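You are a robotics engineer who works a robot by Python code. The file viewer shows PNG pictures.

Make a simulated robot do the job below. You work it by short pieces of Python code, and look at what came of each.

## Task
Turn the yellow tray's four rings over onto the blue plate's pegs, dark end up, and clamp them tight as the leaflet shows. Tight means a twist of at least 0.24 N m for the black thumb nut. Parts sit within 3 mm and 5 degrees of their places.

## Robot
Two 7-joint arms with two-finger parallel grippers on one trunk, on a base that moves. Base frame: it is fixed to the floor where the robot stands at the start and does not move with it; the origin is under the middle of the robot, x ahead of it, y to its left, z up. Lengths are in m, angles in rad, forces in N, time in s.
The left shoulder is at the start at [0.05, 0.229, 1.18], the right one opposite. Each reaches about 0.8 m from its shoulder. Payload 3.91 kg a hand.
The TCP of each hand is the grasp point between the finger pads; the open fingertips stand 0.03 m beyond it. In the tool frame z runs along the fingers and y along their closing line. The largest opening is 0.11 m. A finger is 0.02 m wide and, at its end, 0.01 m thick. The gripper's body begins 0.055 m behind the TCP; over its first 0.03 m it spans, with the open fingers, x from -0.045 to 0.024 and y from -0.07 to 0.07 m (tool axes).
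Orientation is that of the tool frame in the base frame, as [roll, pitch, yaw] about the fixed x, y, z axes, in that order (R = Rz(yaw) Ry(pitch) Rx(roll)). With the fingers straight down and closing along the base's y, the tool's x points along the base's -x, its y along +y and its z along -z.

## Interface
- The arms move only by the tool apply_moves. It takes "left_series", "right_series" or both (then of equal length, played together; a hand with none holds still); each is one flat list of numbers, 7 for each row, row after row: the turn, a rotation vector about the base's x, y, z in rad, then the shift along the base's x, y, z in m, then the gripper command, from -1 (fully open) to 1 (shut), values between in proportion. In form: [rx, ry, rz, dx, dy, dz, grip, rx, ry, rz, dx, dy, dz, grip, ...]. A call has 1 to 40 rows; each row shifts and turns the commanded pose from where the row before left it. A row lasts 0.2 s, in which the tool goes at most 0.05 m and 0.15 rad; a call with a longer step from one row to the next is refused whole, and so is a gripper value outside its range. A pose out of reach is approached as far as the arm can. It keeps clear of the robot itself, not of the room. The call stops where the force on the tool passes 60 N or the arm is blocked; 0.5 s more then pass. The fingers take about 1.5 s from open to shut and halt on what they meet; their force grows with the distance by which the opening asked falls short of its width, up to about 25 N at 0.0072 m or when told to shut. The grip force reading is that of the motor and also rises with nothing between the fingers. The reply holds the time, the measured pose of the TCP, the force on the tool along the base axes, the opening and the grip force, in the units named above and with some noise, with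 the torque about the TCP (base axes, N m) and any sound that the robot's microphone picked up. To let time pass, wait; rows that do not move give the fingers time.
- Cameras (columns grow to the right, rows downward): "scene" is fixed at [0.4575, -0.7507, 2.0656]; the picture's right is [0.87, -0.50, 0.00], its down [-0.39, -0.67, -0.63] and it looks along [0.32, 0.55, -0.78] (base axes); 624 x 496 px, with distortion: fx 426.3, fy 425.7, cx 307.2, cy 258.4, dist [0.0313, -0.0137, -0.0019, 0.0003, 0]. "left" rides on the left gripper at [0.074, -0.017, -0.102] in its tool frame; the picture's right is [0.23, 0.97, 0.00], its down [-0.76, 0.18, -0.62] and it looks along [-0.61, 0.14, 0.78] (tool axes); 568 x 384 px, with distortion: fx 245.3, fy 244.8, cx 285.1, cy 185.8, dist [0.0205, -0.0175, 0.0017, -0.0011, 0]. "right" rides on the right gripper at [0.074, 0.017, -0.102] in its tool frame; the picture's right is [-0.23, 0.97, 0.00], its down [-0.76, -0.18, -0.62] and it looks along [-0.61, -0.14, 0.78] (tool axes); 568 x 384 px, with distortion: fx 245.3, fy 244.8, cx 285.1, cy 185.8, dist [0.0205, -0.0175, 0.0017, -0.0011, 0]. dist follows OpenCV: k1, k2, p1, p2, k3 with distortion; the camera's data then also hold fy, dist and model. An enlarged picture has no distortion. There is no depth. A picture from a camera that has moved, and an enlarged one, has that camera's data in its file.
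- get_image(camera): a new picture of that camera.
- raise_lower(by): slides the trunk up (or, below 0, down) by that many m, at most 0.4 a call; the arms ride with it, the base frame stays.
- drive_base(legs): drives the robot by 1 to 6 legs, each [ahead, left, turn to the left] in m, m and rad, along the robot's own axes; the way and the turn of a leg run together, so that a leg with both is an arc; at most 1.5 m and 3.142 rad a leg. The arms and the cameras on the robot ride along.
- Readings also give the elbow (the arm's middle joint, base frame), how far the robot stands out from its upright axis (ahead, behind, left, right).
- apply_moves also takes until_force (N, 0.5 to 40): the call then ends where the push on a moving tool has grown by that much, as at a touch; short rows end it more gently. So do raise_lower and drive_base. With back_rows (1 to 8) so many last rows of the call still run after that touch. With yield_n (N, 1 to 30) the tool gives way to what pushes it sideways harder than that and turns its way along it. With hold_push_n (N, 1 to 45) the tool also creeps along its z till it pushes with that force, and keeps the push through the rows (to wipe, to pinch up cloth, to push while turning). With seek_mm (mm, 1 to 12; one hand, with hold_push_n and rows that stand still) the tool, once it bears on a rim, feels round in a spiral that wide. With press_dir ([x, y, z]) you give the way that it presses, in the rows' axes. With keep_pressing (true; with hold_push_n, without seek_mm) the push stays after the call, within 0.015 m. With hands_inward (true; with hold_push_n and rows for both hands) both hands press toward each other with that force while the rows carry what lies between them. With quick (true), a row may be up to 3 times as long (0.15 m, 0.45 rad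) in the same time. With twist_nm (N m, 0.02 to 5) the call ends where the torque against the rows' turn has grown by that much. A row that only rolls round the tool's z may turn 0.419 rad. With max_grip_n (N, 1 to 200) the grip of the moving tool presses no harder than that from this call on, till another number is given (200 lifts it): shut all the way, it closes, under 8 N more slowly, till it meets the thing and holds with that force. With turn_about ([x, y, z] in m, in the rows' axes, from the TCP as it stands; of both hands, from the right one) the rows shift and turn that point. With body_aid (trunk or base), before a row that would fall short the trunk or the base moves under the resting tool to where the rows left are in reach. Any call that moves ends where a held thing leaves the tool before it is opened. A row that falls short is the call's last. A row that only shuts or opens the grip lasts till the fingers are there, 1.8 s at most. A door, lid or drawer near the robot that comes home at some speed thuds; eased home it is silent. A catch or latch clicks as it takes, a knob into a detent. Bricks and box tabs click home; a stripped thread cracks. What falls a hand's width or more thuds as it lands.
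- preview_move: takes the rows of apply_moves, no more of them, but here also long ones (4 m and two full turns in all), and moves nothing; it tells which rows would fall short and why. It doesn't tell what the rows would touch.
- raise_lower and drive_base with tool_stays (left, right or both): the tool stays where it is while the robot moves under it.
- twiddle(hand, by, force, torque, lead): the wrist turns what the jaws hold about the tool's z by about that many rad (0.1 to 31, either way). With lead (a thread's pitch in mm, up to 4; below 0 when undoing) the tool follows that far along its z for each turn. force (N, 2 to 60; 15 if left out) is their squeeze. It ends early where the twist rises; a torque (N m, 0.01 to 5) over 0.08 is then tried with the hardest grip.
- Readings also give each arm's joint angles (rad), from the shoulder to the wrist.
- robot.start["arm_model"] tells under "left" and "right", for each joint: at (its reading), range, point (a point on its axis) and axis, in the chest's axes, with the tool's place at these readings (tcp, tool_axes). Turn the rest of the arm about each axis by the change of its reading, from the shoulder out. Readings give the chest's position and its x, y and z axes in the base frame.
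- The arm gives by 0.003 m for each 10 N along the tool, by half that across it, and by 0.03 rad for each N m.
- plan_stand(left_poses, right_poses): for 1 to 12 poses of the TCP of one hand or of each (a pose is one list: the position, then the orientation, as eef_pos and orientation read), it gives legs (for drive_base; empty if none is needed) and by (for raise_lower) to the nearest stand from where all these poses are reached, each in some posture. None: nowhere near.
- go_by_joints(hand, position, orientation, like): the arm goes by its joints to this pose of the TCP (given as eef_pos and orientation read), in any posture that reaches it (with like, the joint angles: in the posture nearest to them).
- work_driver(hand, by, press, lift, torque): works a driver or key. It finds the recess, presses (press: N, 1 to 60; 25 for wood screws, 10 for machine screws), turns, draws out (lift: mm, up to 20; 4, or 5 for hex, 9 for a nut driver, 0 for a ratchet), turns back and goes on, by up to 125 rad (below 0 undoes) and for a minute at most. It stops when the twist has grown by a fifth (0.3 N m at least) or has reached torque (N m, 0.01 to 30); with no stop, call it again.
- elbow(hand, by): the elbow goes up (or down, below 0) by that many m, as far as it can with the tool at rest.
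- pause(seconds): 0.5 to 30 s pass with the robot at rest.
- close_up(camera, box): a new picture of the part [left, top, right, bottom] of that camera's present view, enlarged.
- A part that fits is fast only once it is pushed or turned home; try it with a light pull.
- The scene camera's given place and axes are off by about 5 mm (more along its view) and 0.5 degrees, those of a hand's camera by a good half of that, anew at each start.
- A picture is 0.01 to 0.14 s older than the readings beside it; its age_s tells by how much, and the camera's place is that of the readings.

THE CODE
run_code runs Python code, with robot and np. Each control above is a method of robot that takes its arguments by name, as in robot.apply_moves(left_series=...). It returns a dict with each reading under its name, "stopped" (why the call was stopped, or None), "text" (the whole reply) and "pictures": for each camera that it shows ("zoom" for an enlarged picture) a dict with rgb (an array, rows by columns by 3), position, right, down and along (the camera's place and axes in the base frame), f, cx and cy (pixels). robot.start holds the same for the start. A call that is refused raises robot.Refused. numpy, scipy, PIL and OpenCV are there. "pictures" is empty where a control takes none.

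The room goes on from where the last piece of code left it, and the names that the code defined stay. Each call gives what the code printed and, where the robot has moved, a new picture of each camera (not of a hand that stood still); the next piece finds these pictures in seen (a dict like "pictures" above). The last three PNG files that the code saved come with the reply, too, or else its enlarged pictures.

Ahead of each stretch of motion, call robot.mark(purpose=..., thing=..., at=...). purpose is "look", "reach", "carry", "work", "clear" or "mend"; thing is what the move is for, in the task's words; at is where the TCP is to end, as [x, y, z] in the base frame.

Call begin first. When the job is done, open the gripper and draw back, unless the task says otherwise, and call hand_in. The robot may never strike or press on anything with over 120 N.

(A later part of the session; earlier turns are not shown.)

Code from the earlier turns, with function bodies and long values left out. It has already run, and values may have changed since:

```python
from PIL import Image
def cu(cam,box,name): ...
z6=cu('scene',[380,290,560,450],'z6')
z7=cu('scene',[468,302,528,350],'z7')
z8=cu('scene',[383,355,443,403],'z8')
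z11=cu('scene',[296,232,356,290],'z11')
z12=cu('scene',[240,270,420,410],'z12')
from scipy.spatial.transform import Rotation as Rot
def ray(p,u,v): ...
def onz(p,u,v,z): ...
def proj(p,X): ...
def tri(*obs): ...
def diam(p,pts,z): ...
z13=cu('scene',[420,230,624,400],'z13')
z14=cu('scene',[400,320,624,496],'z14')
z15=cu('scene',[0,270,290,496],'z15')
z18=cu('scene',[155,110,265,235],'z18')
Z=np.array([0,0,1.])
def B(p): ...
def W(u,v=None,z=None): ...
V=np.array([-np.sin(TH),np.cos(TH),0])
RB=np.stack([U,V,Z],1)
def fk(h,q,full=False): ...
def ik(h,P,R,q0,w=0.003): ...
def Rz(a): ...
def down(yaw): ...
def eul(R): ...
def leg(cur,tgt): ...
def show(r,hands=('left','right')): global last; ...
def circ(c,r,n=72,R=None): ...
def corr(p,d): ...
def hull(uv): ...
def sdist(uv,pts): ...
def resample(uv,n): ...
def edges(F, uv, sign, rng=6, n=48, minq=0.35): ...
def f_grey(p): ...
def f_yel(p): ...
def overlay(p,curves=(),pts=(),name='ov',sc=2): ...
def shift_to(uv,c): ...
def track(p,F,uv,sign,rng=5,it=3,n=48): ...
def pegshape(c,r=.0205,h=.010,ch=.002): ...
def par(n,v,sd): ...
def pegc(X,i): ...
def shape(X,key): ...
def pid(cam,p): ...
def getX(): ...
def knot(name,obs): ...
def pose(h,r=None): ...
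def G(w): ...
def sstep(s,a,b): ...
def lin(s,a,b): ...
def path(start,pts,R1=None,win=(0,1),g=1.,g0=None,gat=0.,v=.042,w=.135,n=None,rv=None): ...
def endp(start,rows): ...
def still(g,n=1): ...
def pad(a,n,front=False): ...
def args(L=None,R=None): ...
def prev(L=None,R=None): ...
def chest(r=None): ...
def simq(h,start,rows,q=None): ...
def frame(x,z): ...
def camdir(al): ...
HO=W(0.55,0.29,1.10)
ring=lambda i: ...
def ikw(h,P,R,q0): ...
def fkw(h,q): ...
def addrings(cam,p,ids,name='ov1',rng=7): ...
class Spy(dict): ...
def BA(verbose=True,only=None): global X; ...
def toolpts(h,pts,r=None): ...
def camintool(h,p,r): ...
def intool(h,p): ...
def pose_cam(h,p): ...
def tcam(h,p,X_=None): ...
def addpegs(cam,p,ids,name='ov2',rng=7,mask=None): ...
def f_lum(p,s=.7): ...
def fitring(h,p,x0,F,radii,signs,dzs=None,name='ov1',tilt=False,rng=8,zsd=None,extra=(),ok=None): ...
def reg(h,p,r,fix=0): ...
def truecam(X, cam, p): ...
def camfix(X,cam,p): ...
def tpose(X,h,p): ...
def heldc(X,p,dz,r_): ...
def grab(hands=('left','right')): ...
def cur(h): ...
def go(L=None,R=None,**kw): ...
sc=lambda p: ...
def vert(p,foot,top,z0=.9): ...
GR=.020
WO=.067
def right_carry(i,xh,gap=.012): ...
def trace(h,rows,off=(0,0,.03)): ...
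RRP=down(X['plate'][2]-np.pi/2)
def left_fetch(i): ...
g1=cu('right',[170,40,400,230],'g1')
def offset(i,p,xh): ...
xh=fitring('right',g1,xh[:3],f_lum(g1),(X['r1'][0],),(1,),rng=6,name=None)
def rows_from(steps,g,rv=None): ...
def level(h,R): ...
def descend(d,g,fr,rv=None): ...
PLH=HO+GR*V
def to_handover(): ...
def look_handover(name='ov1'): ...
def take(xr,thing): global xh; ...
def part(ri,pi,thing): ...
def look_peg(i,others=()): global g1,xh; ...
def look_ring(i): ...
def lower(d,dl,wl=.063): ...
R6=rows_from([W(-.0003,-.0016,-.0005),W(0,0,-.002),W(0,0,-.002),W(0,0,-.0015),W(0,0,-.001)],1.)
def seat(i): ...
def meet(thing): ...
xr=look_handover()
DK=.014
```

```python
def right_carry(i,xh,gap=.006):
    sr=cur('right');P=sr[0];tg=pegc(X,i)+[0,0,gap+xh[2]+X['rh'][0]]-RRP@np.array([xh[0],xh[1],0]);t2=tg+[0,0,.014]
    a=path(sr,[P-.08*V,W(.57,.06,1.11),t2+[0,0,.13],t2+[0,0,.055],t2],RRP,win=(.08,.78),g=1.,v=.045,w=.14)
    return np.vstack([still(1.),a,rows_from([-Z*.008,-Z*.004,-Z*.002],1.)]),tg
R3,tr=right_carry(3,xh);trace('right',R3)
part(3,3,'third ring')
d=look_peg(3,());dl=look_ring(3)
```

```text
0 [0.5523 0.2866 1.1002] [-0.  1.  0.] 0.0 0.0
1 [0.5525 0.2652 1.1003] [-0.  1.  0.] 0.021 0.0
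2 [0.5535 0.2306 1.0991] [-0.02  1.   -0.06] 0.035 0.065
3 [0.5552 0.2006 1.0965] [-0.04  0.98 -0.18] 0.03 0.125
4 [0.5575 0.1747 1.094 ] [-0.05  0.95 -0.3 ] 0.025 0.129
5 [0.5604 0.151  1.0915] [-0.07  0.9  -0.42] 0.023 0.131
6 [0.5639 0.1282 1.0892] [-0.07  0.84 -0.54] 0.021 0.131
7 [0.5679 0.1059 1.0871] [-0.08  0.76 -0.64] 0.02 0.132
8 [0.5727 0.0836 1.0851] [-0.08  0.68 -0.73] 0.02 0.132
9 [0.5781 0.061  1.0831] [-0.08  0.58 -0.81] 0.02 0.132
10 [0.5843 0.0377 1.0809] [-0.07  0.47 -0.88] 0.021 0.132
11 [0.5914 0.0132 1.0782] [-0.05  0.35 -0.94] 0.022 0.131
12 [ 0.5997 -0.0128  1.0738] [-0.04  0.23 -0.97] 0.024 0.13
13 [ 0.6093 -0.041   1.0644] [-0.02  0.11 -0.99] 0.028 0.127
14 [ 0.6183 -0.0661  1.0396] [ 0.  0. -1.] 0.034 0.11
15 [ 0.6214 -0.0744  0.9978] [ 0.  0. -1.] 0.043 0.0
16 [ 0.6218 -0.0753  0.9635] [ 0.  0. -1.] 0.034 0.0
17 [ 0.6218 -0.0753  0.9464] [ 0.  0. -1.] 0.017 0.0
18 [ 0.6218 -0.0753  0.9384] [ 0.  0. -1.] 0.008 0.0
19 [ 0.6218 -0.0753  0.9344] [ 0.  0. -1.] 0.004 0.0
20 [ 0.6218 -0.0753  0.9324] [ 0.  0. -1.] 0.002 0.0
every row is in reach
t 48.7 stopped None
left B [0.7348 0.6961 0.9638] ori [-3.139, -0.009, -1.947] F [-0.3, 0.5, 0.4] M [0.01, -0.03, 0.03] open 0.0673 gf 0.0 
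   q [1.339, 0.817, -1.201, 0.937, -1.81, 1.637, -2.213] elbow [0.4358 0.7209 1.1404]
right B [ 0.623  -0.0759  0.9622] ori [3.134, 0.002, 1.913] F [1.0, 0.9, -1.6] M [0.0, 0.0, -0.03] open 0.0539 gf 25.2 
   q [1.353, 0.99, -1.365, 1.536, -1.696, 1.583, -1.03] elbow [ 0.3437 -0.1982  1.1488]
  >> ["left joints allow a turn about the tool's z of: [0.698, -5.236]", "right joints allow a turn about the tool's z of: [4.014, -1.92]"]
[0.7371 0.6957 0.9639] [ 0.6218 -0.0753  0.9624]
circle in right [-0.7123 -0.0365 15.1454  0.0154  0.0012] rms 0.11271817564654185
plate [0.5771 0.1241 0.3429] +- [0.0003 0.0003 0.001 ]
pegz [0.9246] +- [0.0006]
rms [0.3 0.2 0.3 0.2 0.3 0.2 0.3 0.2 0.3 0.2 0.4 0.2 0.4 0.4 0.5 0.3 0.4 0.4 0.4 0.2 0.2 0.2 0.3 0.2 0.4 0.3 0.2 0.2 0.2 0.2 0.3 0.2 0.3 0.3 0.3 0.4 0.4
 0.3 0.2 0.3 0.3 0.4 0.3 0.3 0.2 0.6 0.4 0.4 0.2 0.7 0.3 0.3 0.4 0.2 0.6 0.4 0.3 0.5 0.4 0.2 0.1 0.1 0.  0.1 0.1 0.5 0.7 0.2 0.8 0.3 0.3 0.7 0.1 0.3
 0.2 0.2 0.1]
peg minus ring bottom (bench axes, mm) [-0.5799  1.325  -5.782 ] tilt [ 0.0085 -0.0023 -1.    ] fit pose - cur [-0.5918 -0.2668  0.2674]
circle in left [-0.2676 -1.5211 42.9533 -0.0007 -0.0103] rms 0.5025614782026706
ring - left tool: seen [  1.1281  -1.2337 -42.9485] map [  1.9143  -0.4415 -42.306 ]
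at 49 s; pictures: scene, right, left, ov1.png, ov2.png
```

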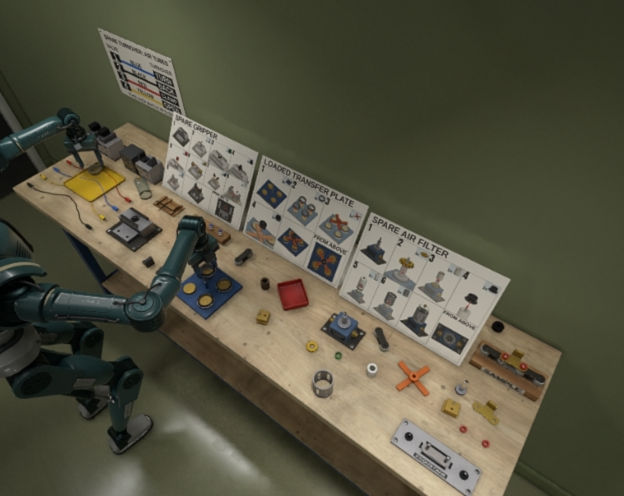

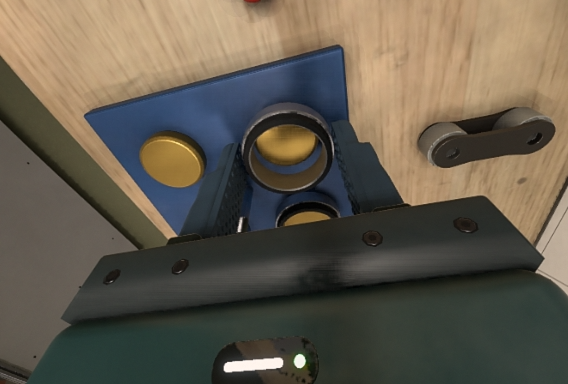

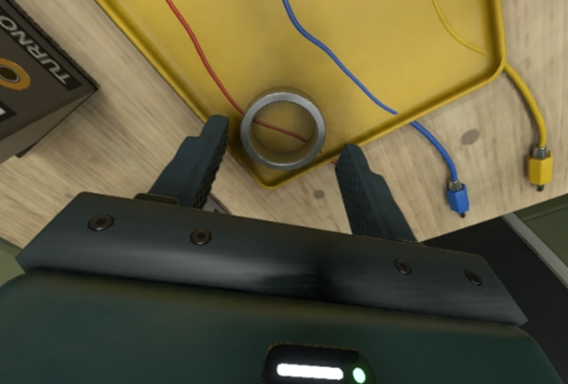

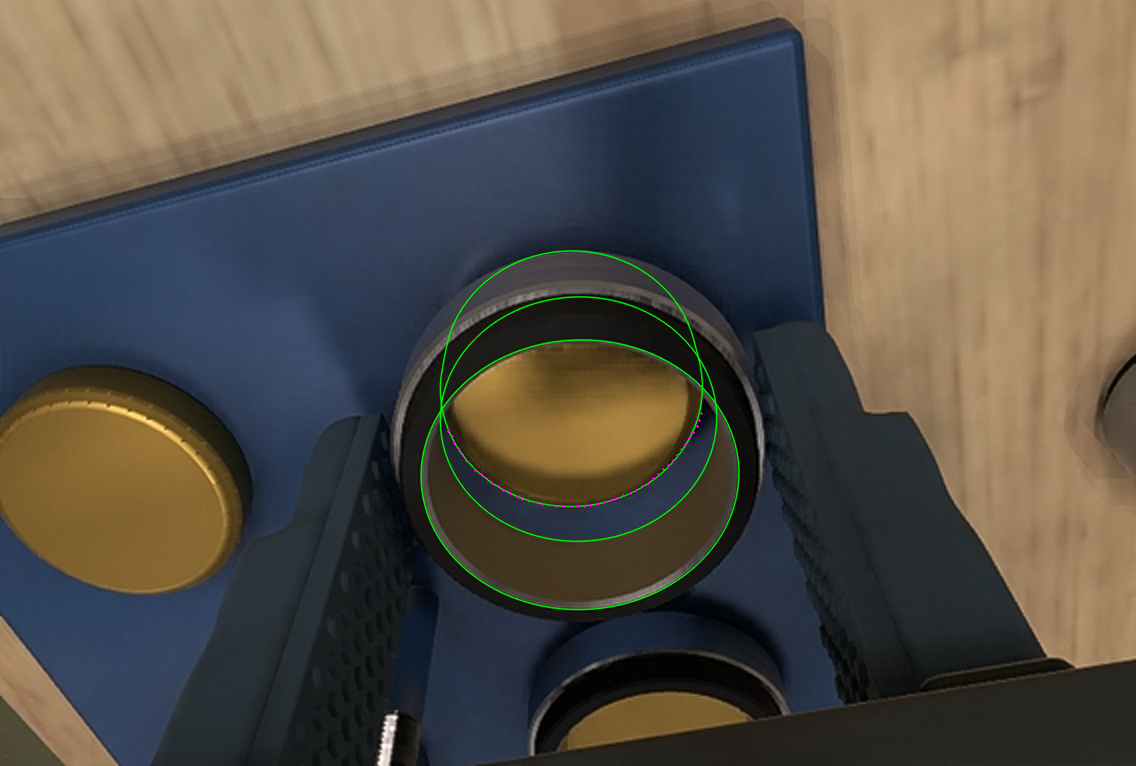

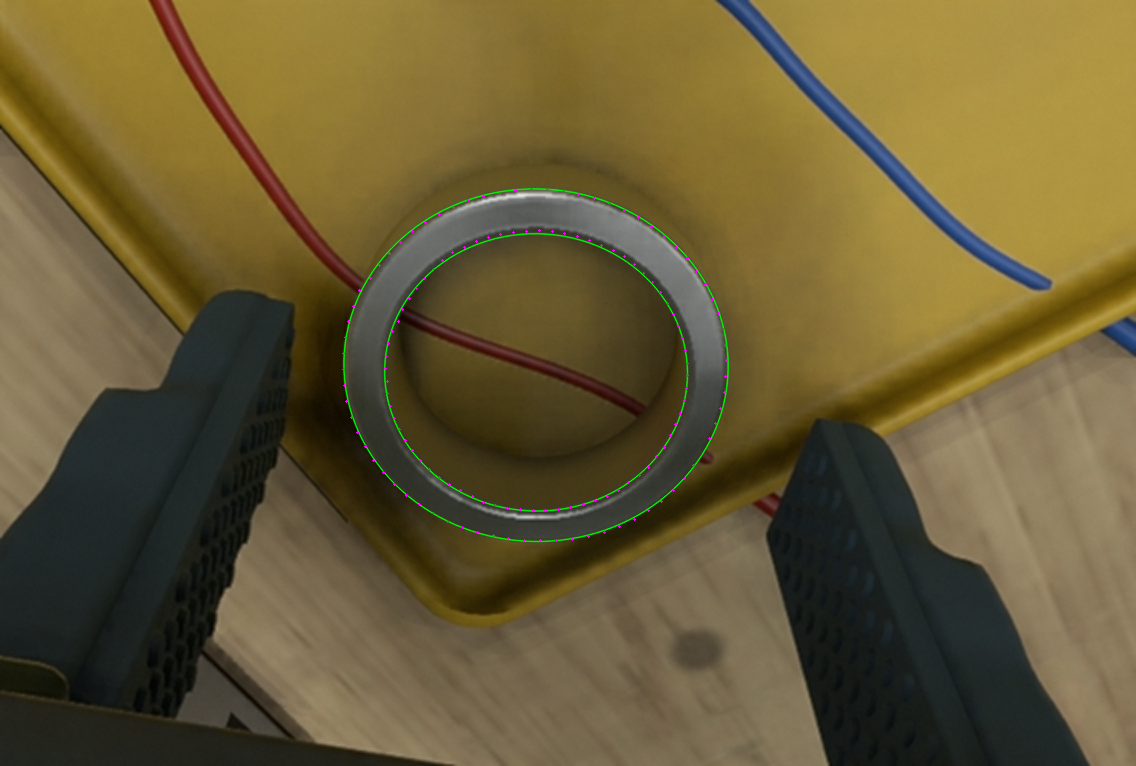

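```python
addpegs('right',g1,[0],name=None,rng=6);BA(only=('plate',));xh=fitring('right',g1,xh[:3],f_lum(g1),(X['r1'][0],),(1,),rng=6,name=None);d=offset(3,g1,xh)
d[:2]*=.8
def lower(d,dl,wl=.063):
    dr=d-[0,0,X['pegh'][0]+.0012];lat=np.array([d[0],d[1],0])
    R4=rows_from([lat+Z*dr[2]*.08]+[Z*dr[2]*f for f in(.23,.25,.25,.19)],1.)
    L4=None if dl is None else descend(dl+[0,0,GR],G(wl),[.25,.28,.28,.19,0])
    r=go(L4,R4,until_force=8)
    return r
r=lower(d,dl);seat(3)
```

```text
plate [0.5771 0.1241 0.3431] +- [0.0003 0.0003 0.001 ]
rms [0.3 0.2 0.3 0.2 0.3 0.2 0.3 0.2 0.3 0.2 0.4 0.2 0.4 0.4 0.5 0.3 0.4 0.4 0.4 0.2 0.2 0.2 0.3 0.2 0.4 0.3 0.2 0.2 0.2 0.2 0.3 0.2 0.3 0.3 0.2 0.4 0.4
 0.3 0.2 0.3 0.3 0.4 0.3 0.3 0.2 0.6 0.4 0.4 0.2 0.7 0.3 0.3 0.4 0.2 0.6 0.4 0.3 0.2 0.5 0.4 0.2 0.1 0.1 0.  0.1 0.1 0.5 0.7 0.2 0.8 0.3 0.3 0.7 0.2
 0.3 0.2 0.2 0.1]
circle in right [-0.7002 -0.0539 15.1565  0.0148  0.0014] rms 0.10640513739700808
peg minus ring bottom (bench axes, mm) [-0.5994  1.2809 -5.7218] tilt [ 0.0087 -0.0023 -1.    ] fit pose - cur [-0.5831 -0.2279  0.2202]
t 50.4 stopped None
left B [0.7373 0.6939 0.9416] ori [-3.137, -0.009, -1.947] F [-0.5, 0.7, 0.4] M [0.0, -0.01, -0.04] open 0.0629 gf 0.1 
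   q [1.309, 0.805, -1.206, 0.92, -1.812, 1.599, -2.218] elbow [0.4362 0.7168 1.1294]
right B [ 0.6221 -0.0751  0.9464] ori [3.136, 0.001, 1.911] F [-0.6, -0.1, 2.2] M [-0.02, 0.09, -0.05] open 0.0539 gf 24.9 
   q [1.375, 0.99, -1.429, 1.532, -1.679, 1.541, -1.026] elbow [ 0.346  -0.1944  1.1456]
  >> ["left joints allow a turn about the tool's z of: [0.698, -5.236]", "right joints allow a turn about the tool's z of: [4.014, -1.92]"]
circle in right [-0.6692 -0.0546 15.0912  3.5346  0.2383] rms 0.05480506561596599
circle in right [-0.669  -0.0546 15.0909  3.5342  0.243 ] rms 0.05500062059842037
axis [ 0.0023 -0.0007 -1.    ] top centre [ 0.6221 -0.0759  0.9318] - peg [ 0.4239 -0.056   7.1187]
at 50 s; pictures: scene, right, left, ov1.png
```

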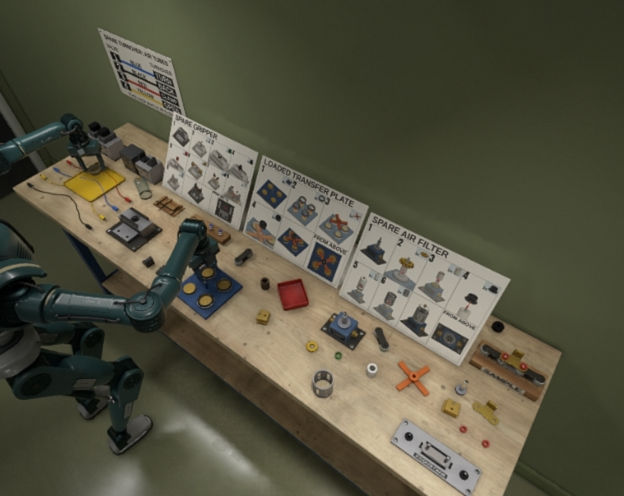

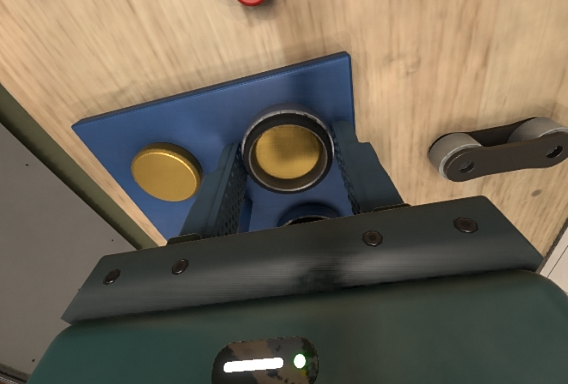

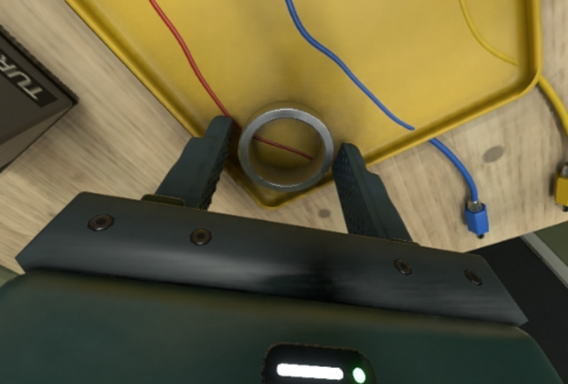

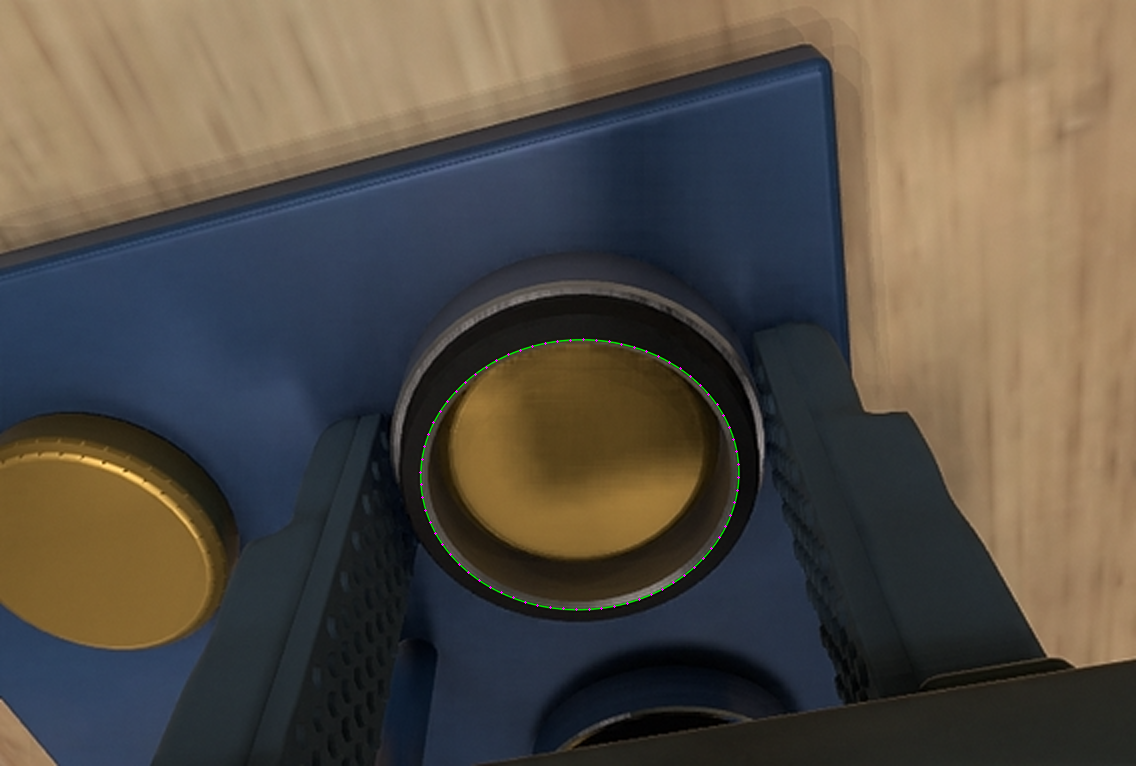

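```python
r=meet('fourth ring');xr=look_handover()
i1=cu('scene',[165,255,250,322],'i1')
```

```text
every row is in reach
t 54.5 stopped None
left B [0.5481 0.3118 1.1006] ori [-1.578, -0.436, -2.728] F [0.3, -0.1, -1.2] M [0.0, 0.02, 0.03] open 0.0543 gf 24.7 
   q [0.744, 0.857, -0.84, 2.037, -0.812, 0.63, -2.26] elbow [0.3703 0.7363 1.0367]
right B [0.5495 0.2261 1.0989] ori [-1.571, -1.138, 0.409] F [-0.2, -0.7, -0.5] M [-0.03, 0.0, 0.04] open 0.0671 gf 0.1 
   q [0.951, 0.887, -1.068, 1.916, -0.496, 0.73, -0.953] elbow [ 0.3398 -0.1761  1.0687]
  >> ["left joints allow a turn about the tool's z of: [1.047, -6.283]", "right joints allow a turn about the tool's z of: [5.061, -2.443]"]
predicted [ 1.3361 -2.1551 48.6216]
circle in right [ 1.3877 -0.8732 47.6581  0.0214  0.0148] rms 0.1385586708529445
at 54 s; pictures: scene, right, left, hv.png, ov1.png, i1.png
```

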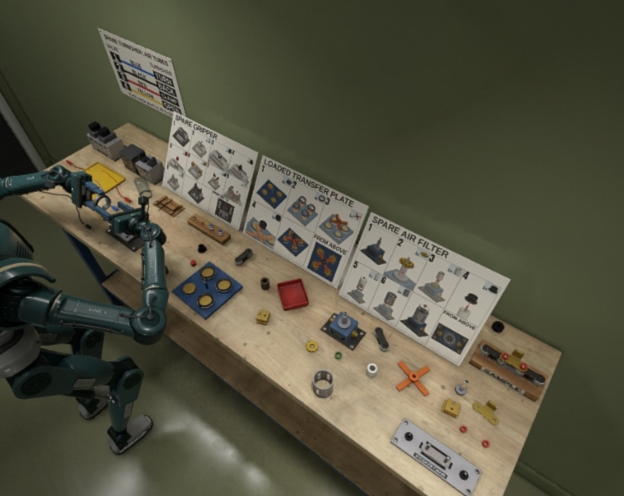

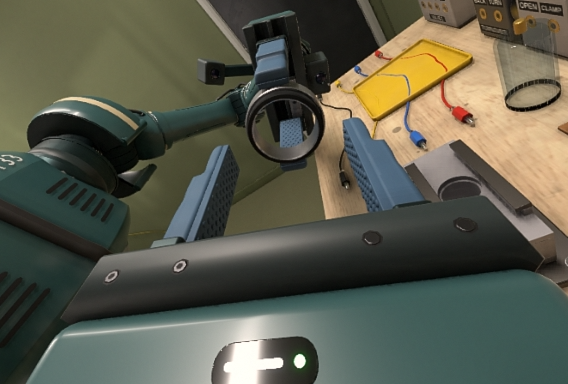

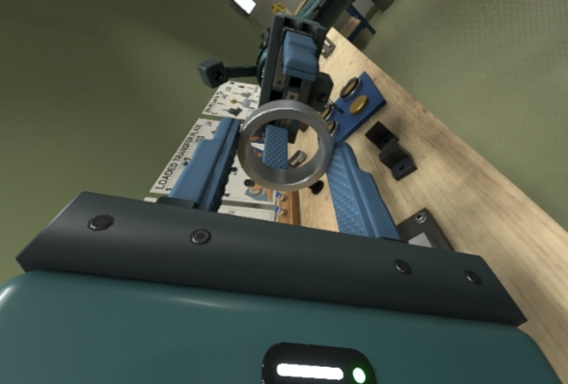

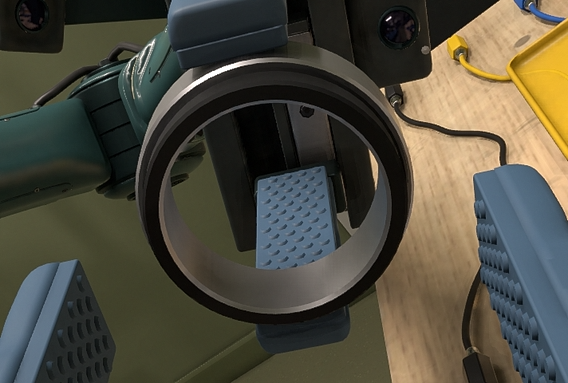

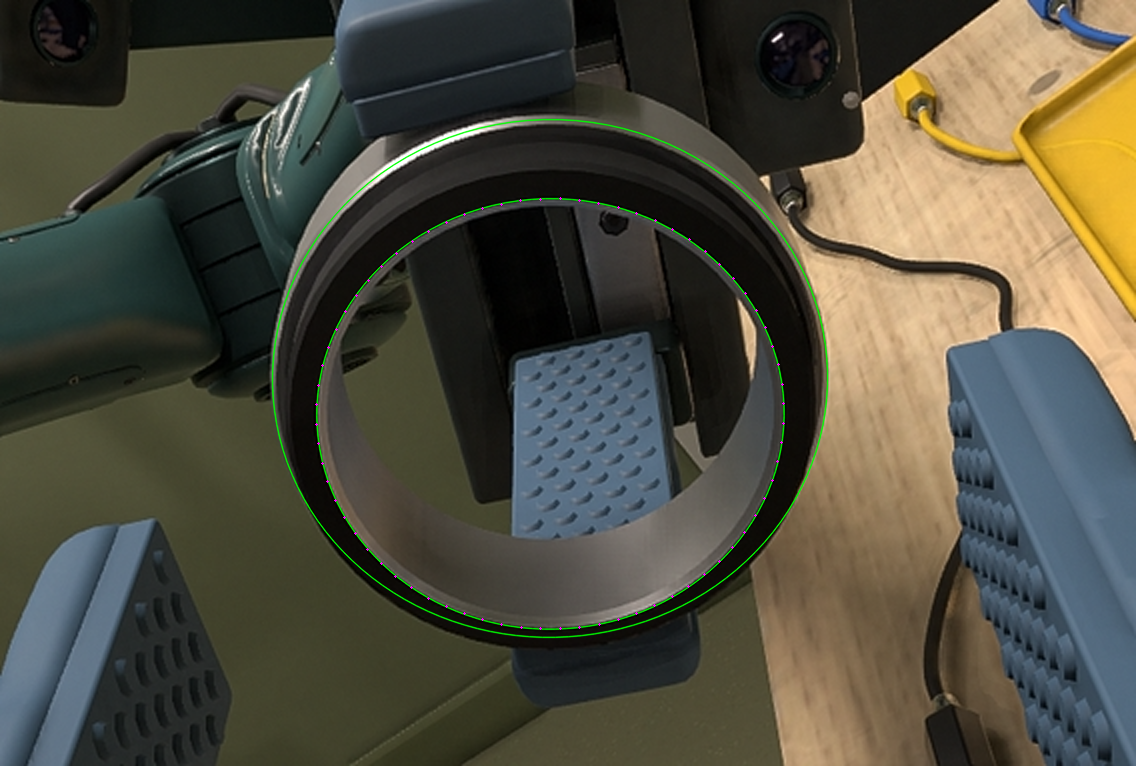

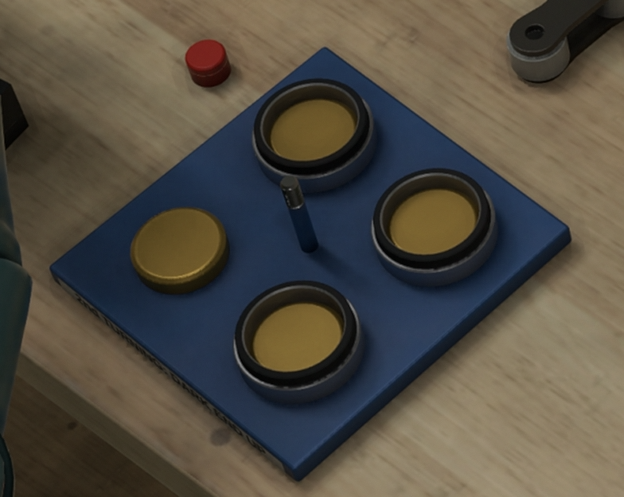

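```python
r=take(xr,'fourth ring')
# meanwhile, measure the cross and the nut's corner with the corrected scene camera
sc=lambda p:camfix(X,'scene',p)
for k,p,uv,z in [('front',z15,(275,12),.9),('front',z14,(0,437),.9),('right',z14,(452,93),.9),('right',z14,(287,496),.9),('back',z7,(624,338),.9),('back',z7,(232,128),.9),('wallfloor',z14,(320,428),0),('wallfloor',z14,(440,496),0),
 ('leaf3R',z13,(132,398),.9),('leaf2R',z11,(406,492),.9),('leaf2R back',z11,(456,434),.9),('nut',z7,(318,243),.916),('cross',z8,(322,218),.92),
 ('sample',z13,(163,388),.9),('sample',z13,(356,496),.9),('sample',z13,(198,320),.92),('sample',z13,(388,424),.92),('tab',z13,(308,352),.96),('pin',z6,(301,285),.94),('white',z12,(458,346),.93),('cage',z12,(289,385),.95)]:
    print(k,B(onz(sc(p),*uv,z)))
for pp,top,foot in((z18,(503,168),(428,480)),(z18,(170,8),(122,302))):
    o,d_=ray(sc(pp),*top);o=B(o);d_=B(d_); vv=B(onz(sc(pp),*foot,.9)); print('leaf1 foot',vv,'top',o+d_*(vv[1]-o[1])/d_[1])
j1=cu('scene',[215,140,275,250],'j1');j2=cu('scene',[325,190,385,300],'j2')
```

```text
t 56.4 stopped None
right B [0.5504 0.2599 1.1003] ori [-1.574, -1.134, 0.411] F [-0.5, 0.0, 0.6] M [-0.03, 0.01, -0.03] open 0.0544 gf 25.0 
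   q [0.991, 0.806, -1.119, 1.92, -0.553, 0.648, -0.901] elbow [ 0.362  -0.1611  1.0644]
  >> ["right joints allow a turn about the tool's z of: [5.061, -2.618]"]
left F [0.5, 0.1, -0.3] 0.0543
circle in right [-0.1326  0.0365 14.0627  0.0248  0.0192] rms 0.21200247414874696
front [0.4695 0.1542 0.9   ]
front [ 0.4621 -0.8957  0.9   ]
right [ 1.0362 -1.118   0.9   ]
right [ 0.5668 -1.1158  0.9   ]
back [ 1.0397 -1.0209  0.9   ]
back [ 1.0411 -0.9004  0.9   ]
wallfloor [ 1.0289 -1.3134  0.    ]
wallfloor [ 1.0434 -1.4926  0.    ]
leaf3R [ 0.8187 -0.8946  0.9   ]
leaf2R [ 0.836  -0.4571  0.9   ]
leaf2R back [ 0.8707 -0.4575  0.9   ]
nut [ 1.0054 -0.9354  0.916 ]
cross [ 0.7045 -0.805   0.92  ]
sample [ 0.8471 -0.9151  0.9   ]
sample [ 0.8508 -1.106   0.9   ]
sample [ 0.9265 -0.9131  0.92  ]
sample [ 0.9274 -1.1039  0.92  ]
tab [ 0.9283 -1.0106  0.96  ]
pin [ 0.7635 -0.9278  0.94  ]
white [ 0.6507 -0.6994  0.93  ]
cage [ 0.5344 -0.6118  0.95  ]
leaf1 foot [ 0.8421 -0.0155  0.9   ] top [ 0.9889 -0.0155  1.1648]
leaf1 foot [0.8422 0.4079 0.9   ] top [0.9942 0.4079 1.1606]
at 56 s; pictures: scene, right, ov1.png, j1.png, j2.png
```

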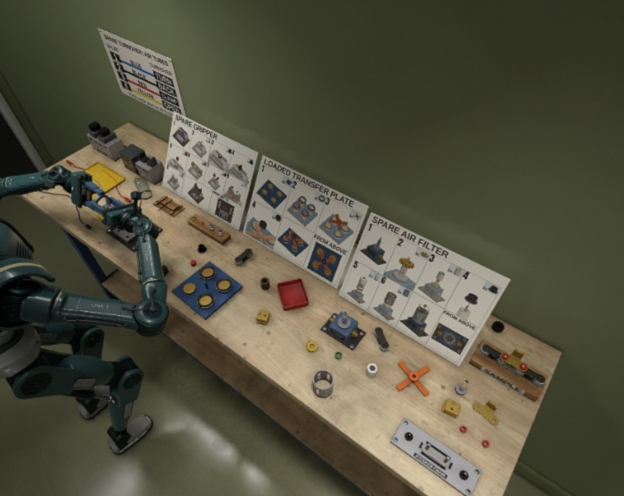

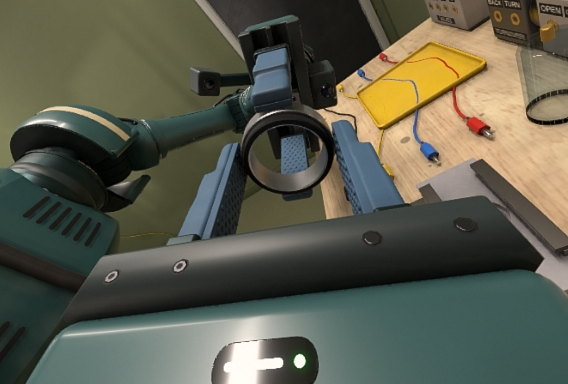

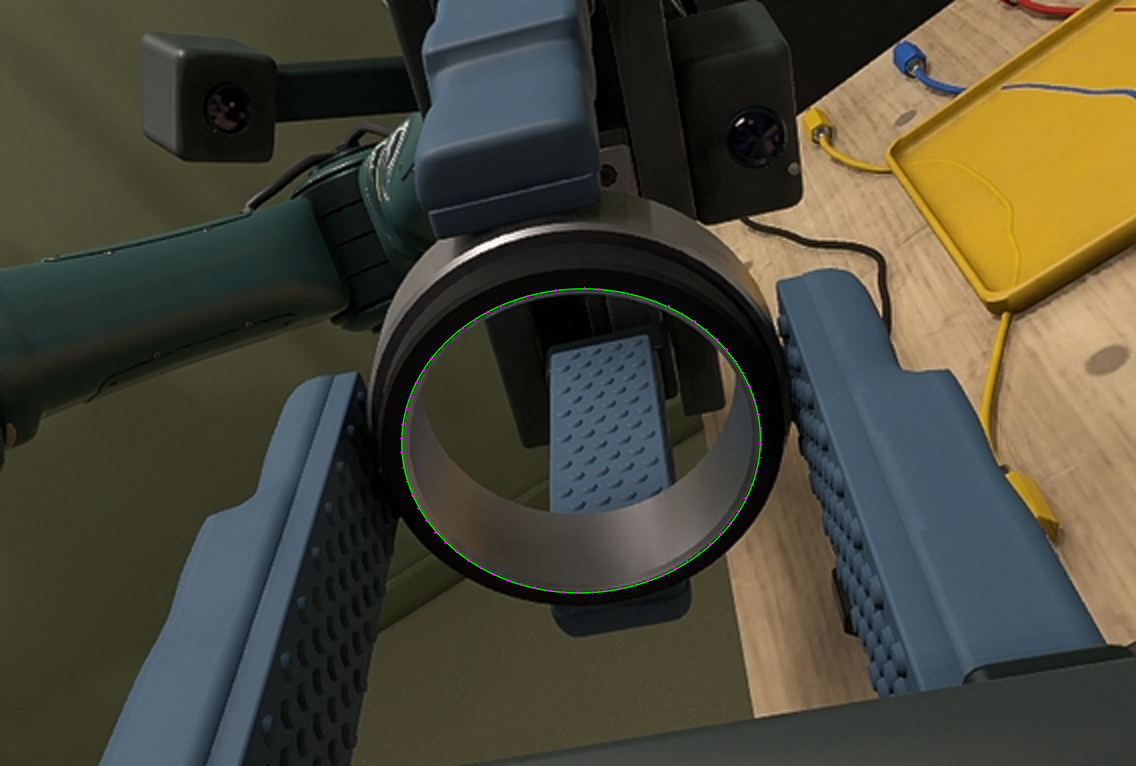

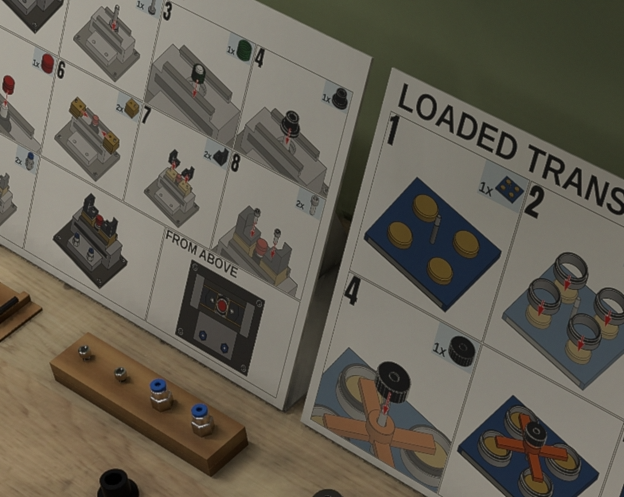

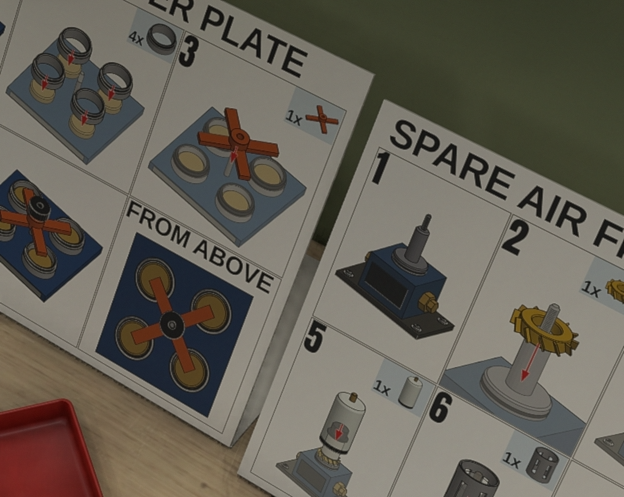

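```python
sl=cur('left');RLT=down(np.radians(20+75))
L3=np.vstack([still(G(WO)),path(sl,[sl[0]+.09*V,W(.52,.47,1.10)],RLT,win=(.18,1.),g=G(WO),v=.045,w=.14)])
R3,tr=right_carry(0,xh)
t=robot.preview_move(**args(L3,R3))['text'];print(t,len(L3),len(R3));assert 'every row' in t
robot.mark(purpose='carry',thing='fourth ring',at=(tr-[0,0,.016]).tolist())
r=go(L3,R3);print(B(tr))
d=look_peg(0,())
```

```text
every row is in reach 16 21
t 61.3 stopped None
left B [0.5199 0.4683 1.0989] ori [-3.138, -0.008, -1.484] F [-1.0, 0.2, 0.5] M [0.02, 0.02, 0.03] open 0.0671 gf 0.1 
   q [1.679, 0.916, -1.326, 2.101, -1.34, 1.81, -0.611] elbow [0.4171 0.7435 1.2126]
right B [ 0.5418 -0.0702  0.9606] ori [3.139, -0.003, 1.913] F [-0.5, 0.2, -1.1] M [-0.02, -0.04, 0.02] open 0.0544 gf 25.2 
   q [1.365, 1.213, -1.431, 1.888, -1.653, 1.539, -0.892] elbow [ 0.2829 -0.2294  1.1593]
  >> ["left joints allow a turn about the tool's z of: [2.443, -3.665]", "right joints allow a turn about the tool's z of: [3.84, -2.094]"]
[ 0.5418 -0.0707  0.9617]
circle in right [-0.2748  0.019  14.3469  0.024   0.0135] rms 0.1569883578449094
plate [0.5771 0.1241 0.3428] +- [0.0003 0.0003 0.001 ]
pegz [0.9242] +- [0.0005]
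rms [0.3 0.2 0.3 0.2 0.3 0.2 0.3 0.2 0.3 0.2 0.4 0.2 0.3 0.4 0.5 0.3 0.4 0.4 0.4 0.2 0.2 0.2 0.3 0.2 0.4 0.3 0.2 0.2 0.2 0.2 0.3 0.2 0.3 0.3 0.2 0.3 0.4
 0.3 0.2 0.3 0.3 0.4 0.3 0.3 0.2 0.6 0.4 0.4 0.2 0.7 0.3 0.3 0.4 0.2 0.6 0.4 0.3 0.2 0.2 0.6 0.4 0.1 0.1 0.1 0.1 0.2 0.1 0.5 0.7 0.2 0.8 0.2 0.4 0.6
 0.2 0.3 0.2 0.2 0.1]
peg minus ring bottom (bench axes, mm) [-0.3204 -0.3586 -6.4545] tilt [ 0.0011  0.0012 -1.    ] fit pose - cur [ 0.2875 -0.1889  1.035 ]
at 61 s; pictures: scene, right, left, ov1.png
```

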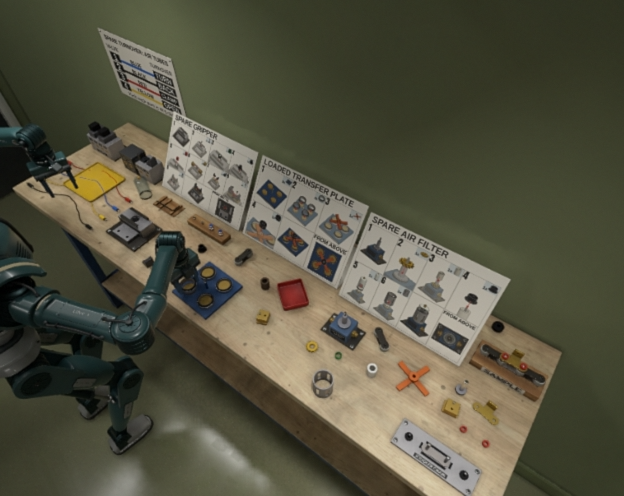

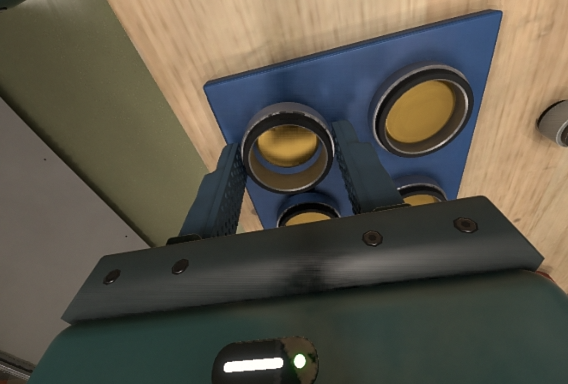

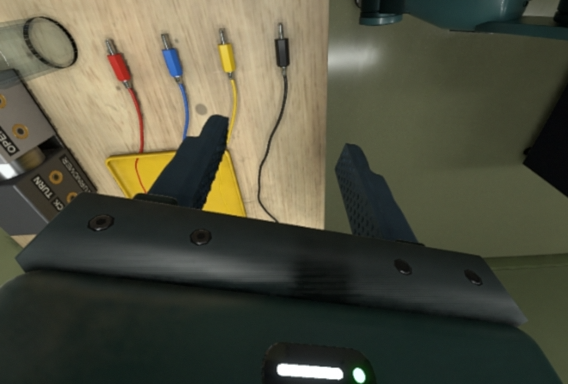

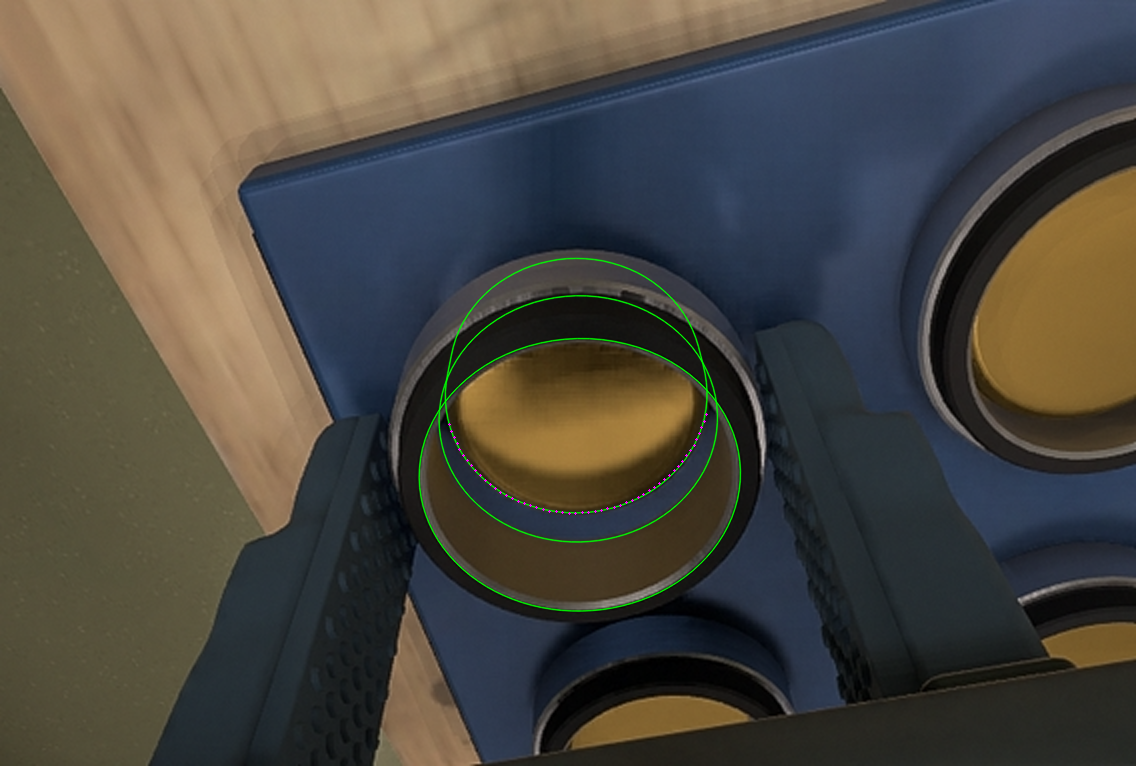

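```python
d[:2]*=.6
r=lower(d,None);seat(0)
```

```text
t 62.6 stopped None
right B [ 0.5413 -0.0697  0.9461] ori [3.135, -0.002, 1.912] F [1.1, -2.2, 5.0] M [-0.02, -0.11, 0.03] open 0.0544 gf 25.1 
   q [1.335, 1.211, -1.443, 1.887, -1.682, 1.501, -0.89] elbow [ 0.2827 -0.2274  1.1578]
  >> ["right joints allow a turn about the tool's z of: [3.84, -2.094]"]
circle in right [-0.3554 -0.0183 14.5633  7.6887 -4.8812] rms 0.04949601931809866
circle in right [-0.3554 -0.0183 14.5633  7.6887 -4.8813] rms 0.04949901414670421
axis [-0.0007 -0.0034 -1.    ] top centre [ 0.5413 -0.0701  0.9317] - peg [-0.6128  0.7365  7.483 ]
at 63 s; pictures: scene, right, ov1.png
```

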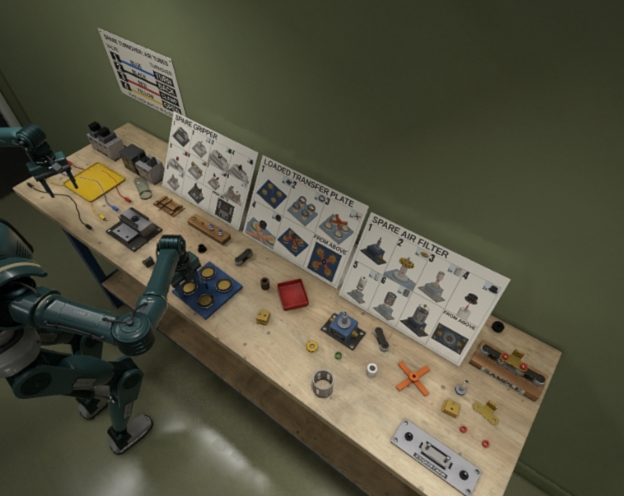

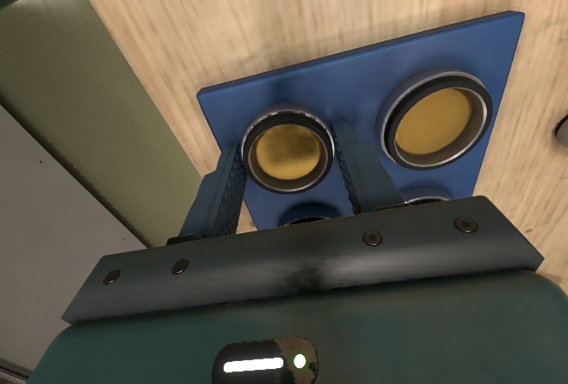

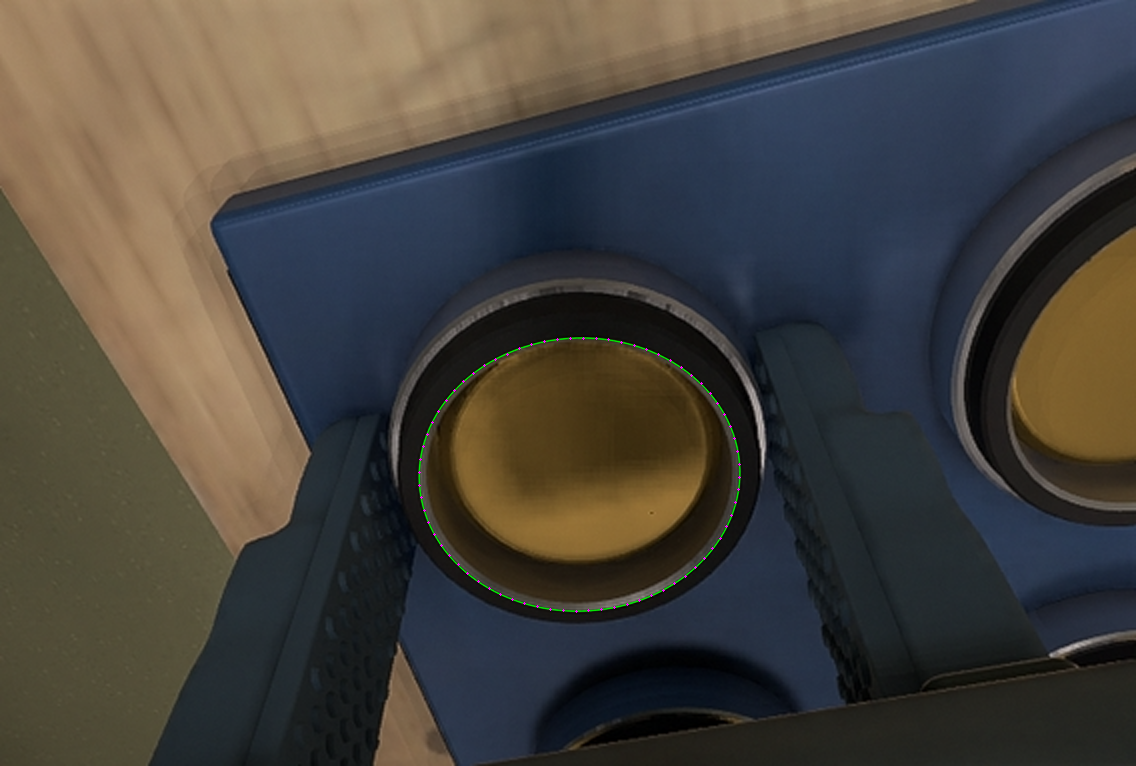

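```python
k1=cu('scene',[478,310,518,342],'k1');k2=cu('scene',[390,358,438,398],'k2')
nut0=onz(sc(z7),318,243,.914);cr0=onz(sc(z8),322,218,.918)
p=sc(k1);im1=overlay(k1,[proj(p,circ(nut0,.017)),proj(p,circ(nut0-[0,0,.014],.017)),proj(p,circ(nut0,.0045))],name=None,sc=1)
def crossshape(c,yaw,z,L=.058,w=.007):
    pts=[]
    for k in range(4): pts+=[Rz(yaw+k*np.pi/2)@np.array(q) for q in([w,-w,0],[L,-w,0],[L,w,0])]
    return np.array(pts)+[c[0],c[1],z]
p=sc(k2);im2=overlay(k2,[proj(p,circ(cr0,.014)),proj(p,circ(cr0-[0,0,.012],.014)),proj(p,circ(cr0,.0047)),proj(p,crossshape(cr0,np.radians(2.8),.906))],name=None,sc=1)
Image.fromarray(np.hstack([im1[:495],im2[:495]])).save('ov1.png');print(B(nut0),B(cr0))
def boxpts(x,y,z,n=5): return np.array([[a,b,c] for a in np.linspace(*x,n) for b in np.linspace(*y,2*n-1) for c in np.linspace(*z,n)])
def hand_pts(w,h='right'):
    s=1 if h=='right' else -1;P=[]
    for sg in(1,-1):
        for t,z in((.010,(.015,.03)),(.017,(-.02,.015)),(.023,(-.055,-.02))): P.append(boxpts((-.011,.011),(sg*w/2,sg*(w/2+t)),z,3))
    P+=[boxpts((-.026,.026),(-.072,.072),(-.12,-.055)),boxpts((-.046,-.02),(-.03,.03),(-.10,-.055)),boxpts((.054,.096),(-s*.005,s*.039),(-.125,-.083))]
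    P+=[circ([0,0,z],.046,16) for z in np.linspace(-.235,-.12,6)]
    return np.vstack(P)
def dbox(Q,lo,hi): 
    d=np.maximum(np.array(lo)-Q,Q-np.array(hi));return np.linalg.norm(np.maximum(d,0),axis=1)+np.minimum(d.max(1),0)
ENV=dict(wall=1.043,leafv=-.8946)
def clear(P,R,w=.046,h='right'):
    Q=(hand_pts(w,h)@R.T+P)@RB
    nrm=np.array([-.265,0,.149]);nrm/=np.linalg.norm(nrm)
    dl=np.stack([(Q-[.819,0,.9])@nrm,ENV['leafv']-Q[:,1],Q[:,2]-1.168,Q[:,0]-.99],1);leaf=np.linalg.norm(np.maximum(dl,0),axis=1)+np.minimum(dl.max(1),0)
    return dict(wall=(ENV['wall']-Q[:,0]).min(),leaf=leaf.min(),sample=min(dbox(Q,[.847,-1.106,.9],[.928,-.913,.945]).min(),dbox(Q,[.89,-1.03,.9],[.93,-.99,.965]).min()),table=Q[:,2].min()-.9)
def nutpose(th,ph,top=True,c=None,zc=.0095):
    th,ph=np.radians([th,ph]);hdir=W(np.cos(ph),np.sin(ph),0);z=hdir*np.sin(th)-Z*np.cos(th)
    R=frame(hdir if top else -hdir,z);c=nut0 if c is None else c
    # lowest fingertip corner 2.5 mm over the bench
    back=(0.03*np.cos(th)+.0105*np.sin(th)+.0025-zc)/np.cos(th)
    return np.array([c[0],c[1],.9+zc])-z*back,R
for top in(True,False):
  for th in(20,25,30,35,40):
    for ph in(25,35,45,55,65):
        P,R=nutpose(th,ph,top);c=clear(P,R);m=min(c['wall'],c['leaf'],c['sample'])
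        if m>.002: print(top,th,ph,{k:round(v*1000) for k,v in c.items()},'wrist',B(P-.19*R[:,2]))
```

```text
[ 1.0066 -0.936   0.914 ] [ 0.7052 -0.8053  0.918 ]
at 63 s; pictures: k1.png, k2.png, ov1.png
```

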